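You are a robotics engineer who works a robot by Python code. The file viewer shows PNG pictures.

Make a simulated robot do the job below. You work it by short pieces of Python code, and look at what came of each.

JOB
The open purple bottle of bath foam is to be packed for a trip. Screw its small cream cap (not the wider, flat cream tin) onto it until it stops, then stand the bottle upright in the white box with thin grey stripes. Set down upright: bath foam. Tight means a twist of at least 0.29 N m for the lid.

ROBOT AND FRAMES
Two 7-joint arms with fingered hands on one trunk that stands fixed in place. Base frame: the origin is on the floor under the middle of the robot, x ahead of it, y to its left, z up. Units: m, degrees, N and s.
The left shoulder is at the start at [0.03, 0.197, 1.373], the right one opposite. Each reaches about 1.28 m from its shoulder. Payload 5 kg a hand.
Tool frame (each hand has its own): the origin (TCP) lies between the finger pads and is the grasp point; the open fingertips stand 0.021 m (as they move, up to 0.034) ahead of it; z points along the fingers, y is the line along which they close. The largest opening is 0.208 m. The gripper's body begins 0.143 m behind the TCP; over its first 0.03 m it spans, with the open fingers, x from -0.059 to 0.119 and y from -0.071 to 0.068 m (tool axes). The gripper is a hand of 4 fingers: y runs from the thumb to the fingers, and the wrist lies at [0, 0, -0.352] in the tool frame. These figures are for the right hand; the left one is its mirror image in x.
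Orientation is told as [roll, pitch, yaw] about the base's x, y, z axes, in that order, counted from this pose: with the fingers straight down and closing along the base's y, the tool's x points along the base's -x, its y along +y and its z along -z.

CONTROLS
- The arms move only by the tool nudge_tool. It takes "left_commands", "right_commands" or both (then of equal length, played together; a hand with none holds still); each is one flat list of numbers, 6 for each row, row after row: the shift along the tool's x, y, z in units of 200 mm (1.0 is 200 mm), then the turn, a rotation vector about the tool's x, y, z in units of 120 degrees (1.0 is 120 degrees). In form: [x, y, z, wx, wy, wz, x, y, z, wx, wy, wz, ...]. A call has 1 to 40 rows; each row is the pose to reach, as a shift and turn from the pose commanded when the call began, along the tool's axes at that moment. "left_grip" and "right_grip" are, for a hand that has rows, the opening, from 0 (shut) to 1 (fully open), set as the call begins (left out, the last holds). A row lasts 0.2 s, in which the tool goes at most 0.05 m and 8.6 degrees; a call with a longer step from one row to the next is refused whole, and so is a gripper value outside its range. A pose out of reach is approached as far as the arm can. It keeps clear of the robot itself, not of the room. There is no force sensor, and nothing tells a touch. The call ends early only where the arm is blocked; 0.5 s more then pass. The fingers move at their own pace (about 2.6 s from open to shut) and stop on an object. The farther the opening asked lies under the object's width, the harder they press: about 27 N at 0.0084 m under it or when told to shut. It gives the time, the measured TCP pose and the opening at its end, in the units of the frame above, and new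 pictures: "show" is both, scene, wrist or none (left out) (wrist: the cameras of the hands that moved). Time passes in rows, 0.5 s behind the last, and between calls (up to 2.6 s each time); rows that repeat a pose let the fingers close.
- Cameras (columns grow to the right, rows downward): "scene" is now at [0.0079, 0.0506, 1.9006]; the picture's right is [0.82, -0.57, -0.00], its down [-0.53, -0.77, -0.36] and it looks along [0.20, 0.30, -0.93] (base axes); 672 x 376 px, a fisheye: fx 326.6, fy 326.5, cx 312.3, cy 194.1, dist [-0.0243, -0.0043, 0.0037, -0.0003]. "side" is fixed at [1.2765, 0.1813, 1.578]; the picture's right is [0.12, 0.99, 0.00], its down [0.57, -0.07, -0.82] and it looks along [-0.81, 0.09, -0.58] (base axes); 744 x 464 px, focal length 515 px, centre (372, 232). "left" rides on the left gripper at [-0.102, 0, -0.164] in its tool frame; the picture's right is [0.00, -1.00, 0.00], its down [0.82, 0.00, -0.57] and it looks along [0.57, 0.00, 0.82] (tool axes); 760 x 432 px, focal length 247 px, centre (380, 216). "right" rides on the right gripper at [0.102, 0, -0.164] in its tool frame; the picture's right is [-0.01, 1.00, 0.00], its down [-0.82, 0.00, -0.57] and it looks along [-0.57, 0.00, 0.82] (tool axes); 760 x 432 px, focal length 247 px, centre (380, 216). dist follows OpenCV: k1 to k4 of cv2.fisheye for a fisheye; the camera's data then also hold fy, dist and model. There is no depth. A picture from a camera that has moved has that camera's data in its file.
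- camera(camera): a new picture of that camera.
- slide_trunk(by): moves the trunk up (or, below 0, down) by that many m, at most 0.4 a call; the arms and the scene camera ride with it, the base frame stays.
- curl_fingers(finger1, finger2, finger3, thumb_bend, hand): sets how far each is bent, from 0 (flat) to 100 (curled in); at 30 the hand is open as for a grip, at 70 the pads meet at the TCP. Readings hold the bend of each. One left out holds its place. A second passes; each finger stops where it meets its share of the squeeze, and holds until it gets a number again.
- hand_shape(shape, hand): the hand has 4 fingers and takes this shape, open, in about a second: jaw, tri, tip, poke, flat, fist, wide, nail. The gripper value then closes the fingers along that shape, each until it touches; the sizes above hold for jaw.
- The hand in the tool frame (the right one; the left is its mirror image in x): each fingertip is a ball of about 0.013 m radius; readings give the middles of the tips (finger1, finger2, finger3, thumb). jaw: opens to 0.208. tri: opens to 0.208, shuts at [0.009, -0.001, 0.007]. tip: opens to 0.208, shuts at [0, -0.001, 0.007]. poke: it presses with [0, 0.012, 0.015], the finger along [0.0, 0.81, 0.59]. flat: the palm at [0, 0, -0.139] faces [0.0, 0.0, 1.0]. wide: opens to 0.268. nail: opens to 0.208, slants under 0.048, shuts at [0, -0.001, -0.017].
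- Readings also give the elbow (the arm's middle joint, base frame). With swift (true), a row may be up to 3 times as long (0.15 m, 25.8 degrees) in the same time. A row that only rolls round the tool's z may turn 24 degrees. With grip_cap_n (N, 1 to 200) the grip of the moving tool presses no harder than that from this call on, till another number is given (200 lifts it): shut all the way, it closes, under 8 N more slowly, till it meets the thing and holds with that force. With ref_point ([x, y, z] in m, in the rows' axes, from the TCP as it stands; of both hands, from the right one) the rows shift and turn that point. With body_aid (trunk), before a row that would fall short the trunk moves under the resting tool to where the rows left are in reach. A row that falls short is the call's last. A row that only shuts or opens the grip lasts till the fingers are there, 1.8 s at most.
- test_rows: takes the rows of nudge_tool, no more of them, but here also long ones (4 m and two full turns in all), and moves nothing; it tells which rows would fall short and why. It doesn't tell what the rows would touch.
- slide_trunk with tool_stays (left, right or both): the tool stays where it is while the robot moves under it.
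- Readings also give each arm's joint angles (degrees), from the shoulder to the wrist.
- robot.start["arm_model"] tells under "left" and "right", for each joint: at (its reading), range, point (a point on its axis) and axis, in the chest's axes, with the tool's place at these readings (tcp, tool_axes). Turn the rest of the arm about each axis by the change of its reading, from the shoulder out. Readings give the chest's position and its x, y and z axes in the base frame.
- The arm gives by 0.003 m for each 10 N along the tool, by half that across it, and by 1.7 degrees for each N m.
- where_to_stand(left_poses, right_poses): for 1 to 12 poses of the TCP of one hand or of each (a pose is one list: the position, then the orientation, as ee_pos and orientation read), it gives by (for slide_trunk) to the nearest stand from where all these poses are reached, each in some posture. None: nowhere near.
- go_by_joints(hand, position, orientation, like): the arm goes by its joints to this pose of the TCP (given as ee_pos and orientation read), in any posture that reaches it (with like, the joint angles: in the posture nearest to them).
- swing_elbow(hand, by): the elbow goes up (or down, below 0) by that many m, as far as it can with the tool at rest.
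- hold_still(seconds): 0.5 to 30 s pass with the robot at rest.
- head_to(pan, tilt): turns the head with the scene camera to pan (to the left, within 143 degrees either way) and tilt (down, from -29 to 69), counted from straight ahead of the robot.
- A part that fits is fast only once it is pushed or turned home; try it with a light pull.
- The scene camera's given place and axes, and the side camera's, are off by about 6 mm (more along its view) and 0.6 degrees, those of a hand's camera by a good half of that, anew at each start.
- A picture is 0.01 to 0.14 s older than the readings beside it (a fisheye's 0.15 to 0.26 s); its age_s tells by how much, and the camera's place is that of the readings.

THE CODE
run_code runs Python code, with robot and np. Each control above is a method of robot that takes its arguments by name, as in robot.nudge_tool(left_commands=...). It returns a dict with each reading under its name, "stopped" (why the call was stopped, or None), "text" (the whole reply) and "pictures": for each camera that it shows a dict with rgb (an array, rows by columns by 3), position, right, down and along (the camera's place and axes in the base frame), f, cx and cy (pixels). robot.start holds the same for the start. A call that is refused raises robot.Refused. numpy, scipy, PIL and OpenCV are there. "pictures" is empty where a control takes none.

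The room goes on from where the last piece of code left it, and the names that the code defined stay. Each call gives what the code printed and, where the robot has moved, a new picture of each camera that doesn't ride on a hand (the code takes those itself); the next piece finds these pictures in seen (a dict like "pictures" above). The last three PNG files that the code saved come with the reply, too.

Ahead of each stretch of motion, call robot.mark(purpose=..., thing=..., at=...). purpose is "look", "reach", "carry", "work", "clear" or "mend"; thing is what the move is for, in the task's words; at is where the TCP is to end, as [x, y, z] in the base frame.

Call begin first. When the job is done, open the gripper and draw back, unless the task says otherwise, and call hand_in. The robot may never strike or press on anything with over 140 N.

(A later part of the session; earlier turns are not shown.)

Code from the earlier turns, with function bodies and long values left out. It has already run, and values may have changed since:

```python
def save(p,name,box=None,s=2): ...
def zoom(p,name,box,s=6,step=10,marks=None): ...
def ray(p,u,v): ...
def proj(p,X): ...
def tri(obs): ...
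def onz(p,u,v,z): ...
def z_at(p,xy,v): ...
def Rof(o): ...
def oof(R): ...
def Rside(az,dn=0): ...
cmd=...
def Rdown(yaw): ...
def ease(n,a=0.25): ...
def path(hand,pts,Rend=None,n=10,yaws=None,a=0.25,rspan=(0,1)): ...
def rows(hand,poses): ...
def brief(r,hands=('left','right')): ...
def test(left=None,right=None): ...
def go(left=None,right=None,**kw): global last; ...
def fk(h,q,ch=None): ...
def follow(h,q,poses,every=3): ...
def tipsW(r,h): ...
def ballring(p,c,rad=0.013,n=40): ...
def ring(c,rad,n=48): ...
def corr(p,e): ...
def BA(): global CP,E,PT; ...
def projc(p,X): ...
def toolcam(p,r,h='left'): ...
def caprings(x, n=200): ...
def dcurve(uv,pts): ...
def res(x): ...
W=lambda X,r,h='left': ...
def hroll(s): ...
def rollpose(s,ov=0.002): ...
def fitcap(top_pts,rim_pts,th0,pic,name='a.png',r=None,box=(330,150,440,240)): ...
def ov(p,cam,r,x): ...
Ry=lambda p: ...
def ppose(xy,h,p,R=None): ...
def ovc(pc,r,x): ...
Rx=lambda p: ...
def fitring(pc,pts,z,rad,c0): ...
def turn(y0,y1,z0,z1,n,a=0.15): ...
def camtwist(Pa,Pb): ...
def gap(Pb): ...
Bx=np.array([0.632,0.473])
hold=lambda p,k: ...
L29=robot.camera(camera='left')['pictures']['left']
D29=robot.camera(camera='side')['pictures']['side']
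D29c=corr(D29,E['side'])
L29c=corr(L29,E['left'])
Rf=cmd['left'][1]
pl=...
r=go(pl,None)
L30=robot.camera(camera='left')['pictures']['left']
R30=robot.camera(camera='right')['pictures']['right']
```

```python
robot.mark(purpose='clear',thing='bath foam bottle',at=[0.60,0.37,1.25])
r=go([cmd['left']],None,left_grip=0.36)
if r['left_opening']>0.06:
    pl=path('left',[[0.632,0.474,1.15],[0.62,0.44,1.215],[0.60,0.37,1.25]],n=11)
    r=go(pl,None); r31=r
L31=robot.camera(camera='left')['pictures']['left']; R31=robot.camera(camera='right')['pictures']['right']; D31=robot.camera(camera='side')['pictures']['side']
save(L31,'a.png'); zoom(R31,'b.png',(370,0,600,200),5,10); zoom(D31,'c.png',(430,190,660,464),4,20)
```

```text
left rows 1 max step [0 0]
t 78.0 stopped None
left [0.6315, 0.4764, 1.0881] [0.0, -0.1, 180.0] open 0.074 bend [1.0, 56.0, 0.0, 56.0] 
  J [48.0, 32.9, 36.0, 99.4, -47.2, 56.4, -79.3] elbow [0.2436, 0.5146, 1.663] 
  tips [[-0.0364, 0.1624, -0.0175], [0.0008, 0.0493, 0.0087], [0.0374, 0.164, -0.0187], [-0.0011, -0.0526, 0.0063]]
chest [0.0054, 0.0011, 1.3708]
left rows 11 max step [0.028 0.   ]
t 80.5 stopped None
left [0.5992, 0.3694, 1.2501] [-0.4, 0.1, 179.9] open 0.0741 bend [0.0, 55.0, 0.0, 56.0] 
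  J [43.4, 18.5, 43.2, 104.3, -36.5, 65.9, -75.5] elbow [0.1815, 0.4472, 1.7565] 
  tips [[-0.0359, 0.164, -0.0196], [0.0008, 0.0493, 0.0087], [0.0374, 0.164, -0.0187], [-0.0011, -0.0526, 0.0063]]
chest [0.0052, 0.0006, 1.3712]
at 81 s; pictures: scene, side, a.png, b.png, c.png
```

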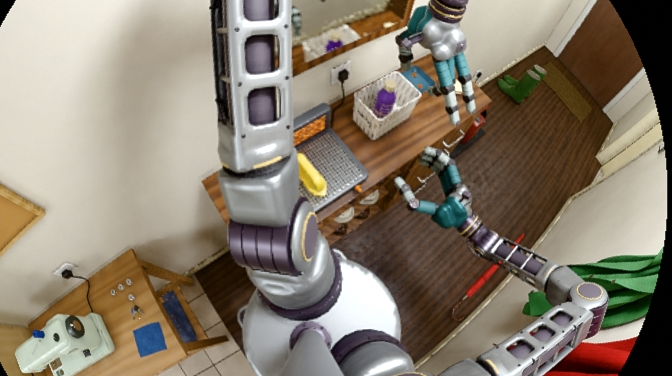

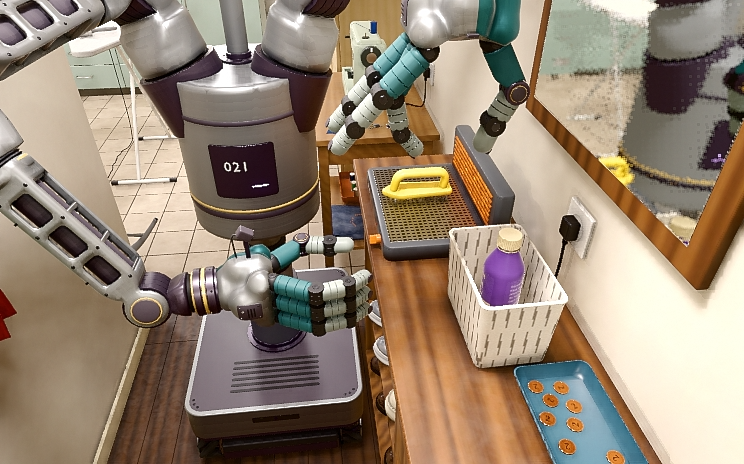

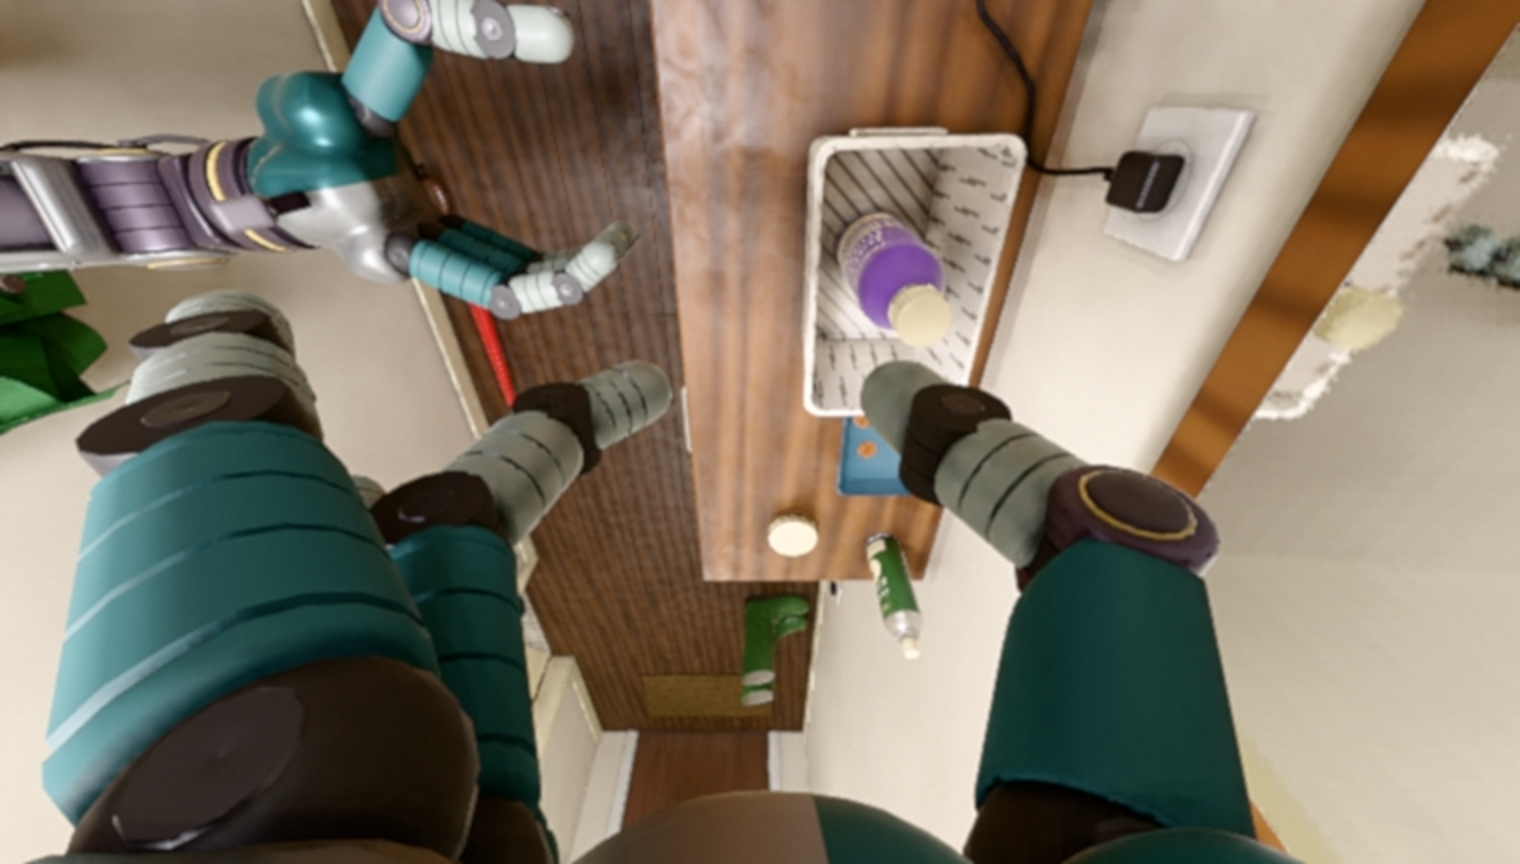

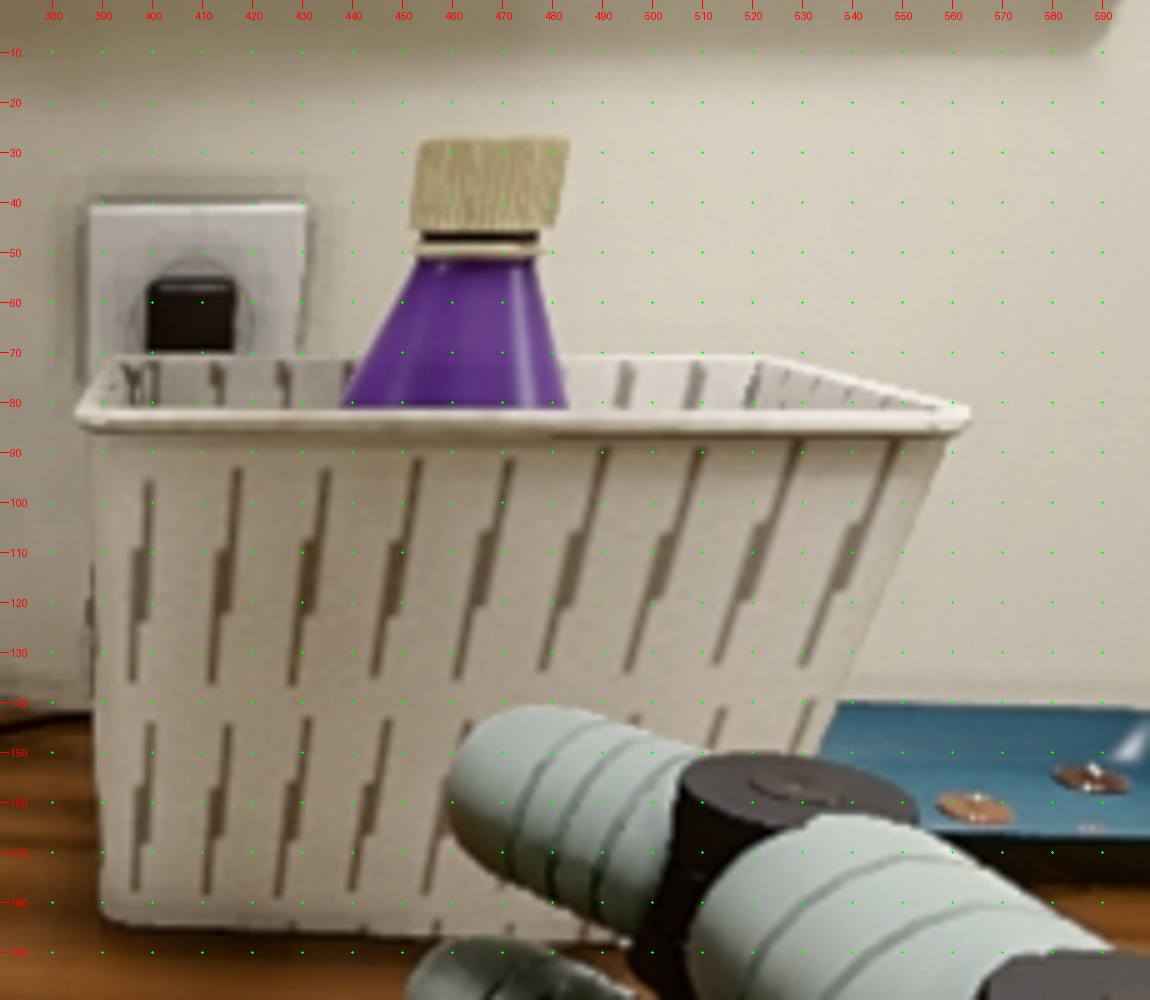

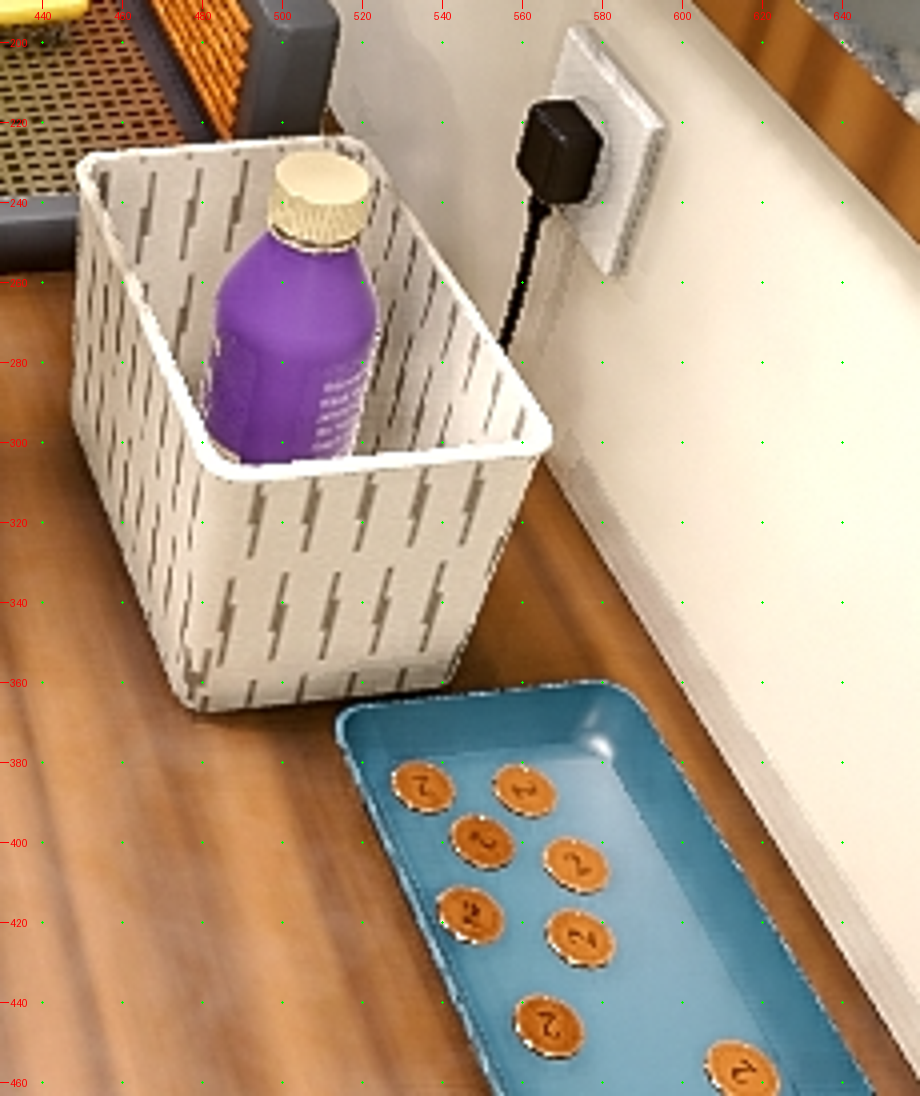

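Request:
hand_in()

```text
Handed in.
```

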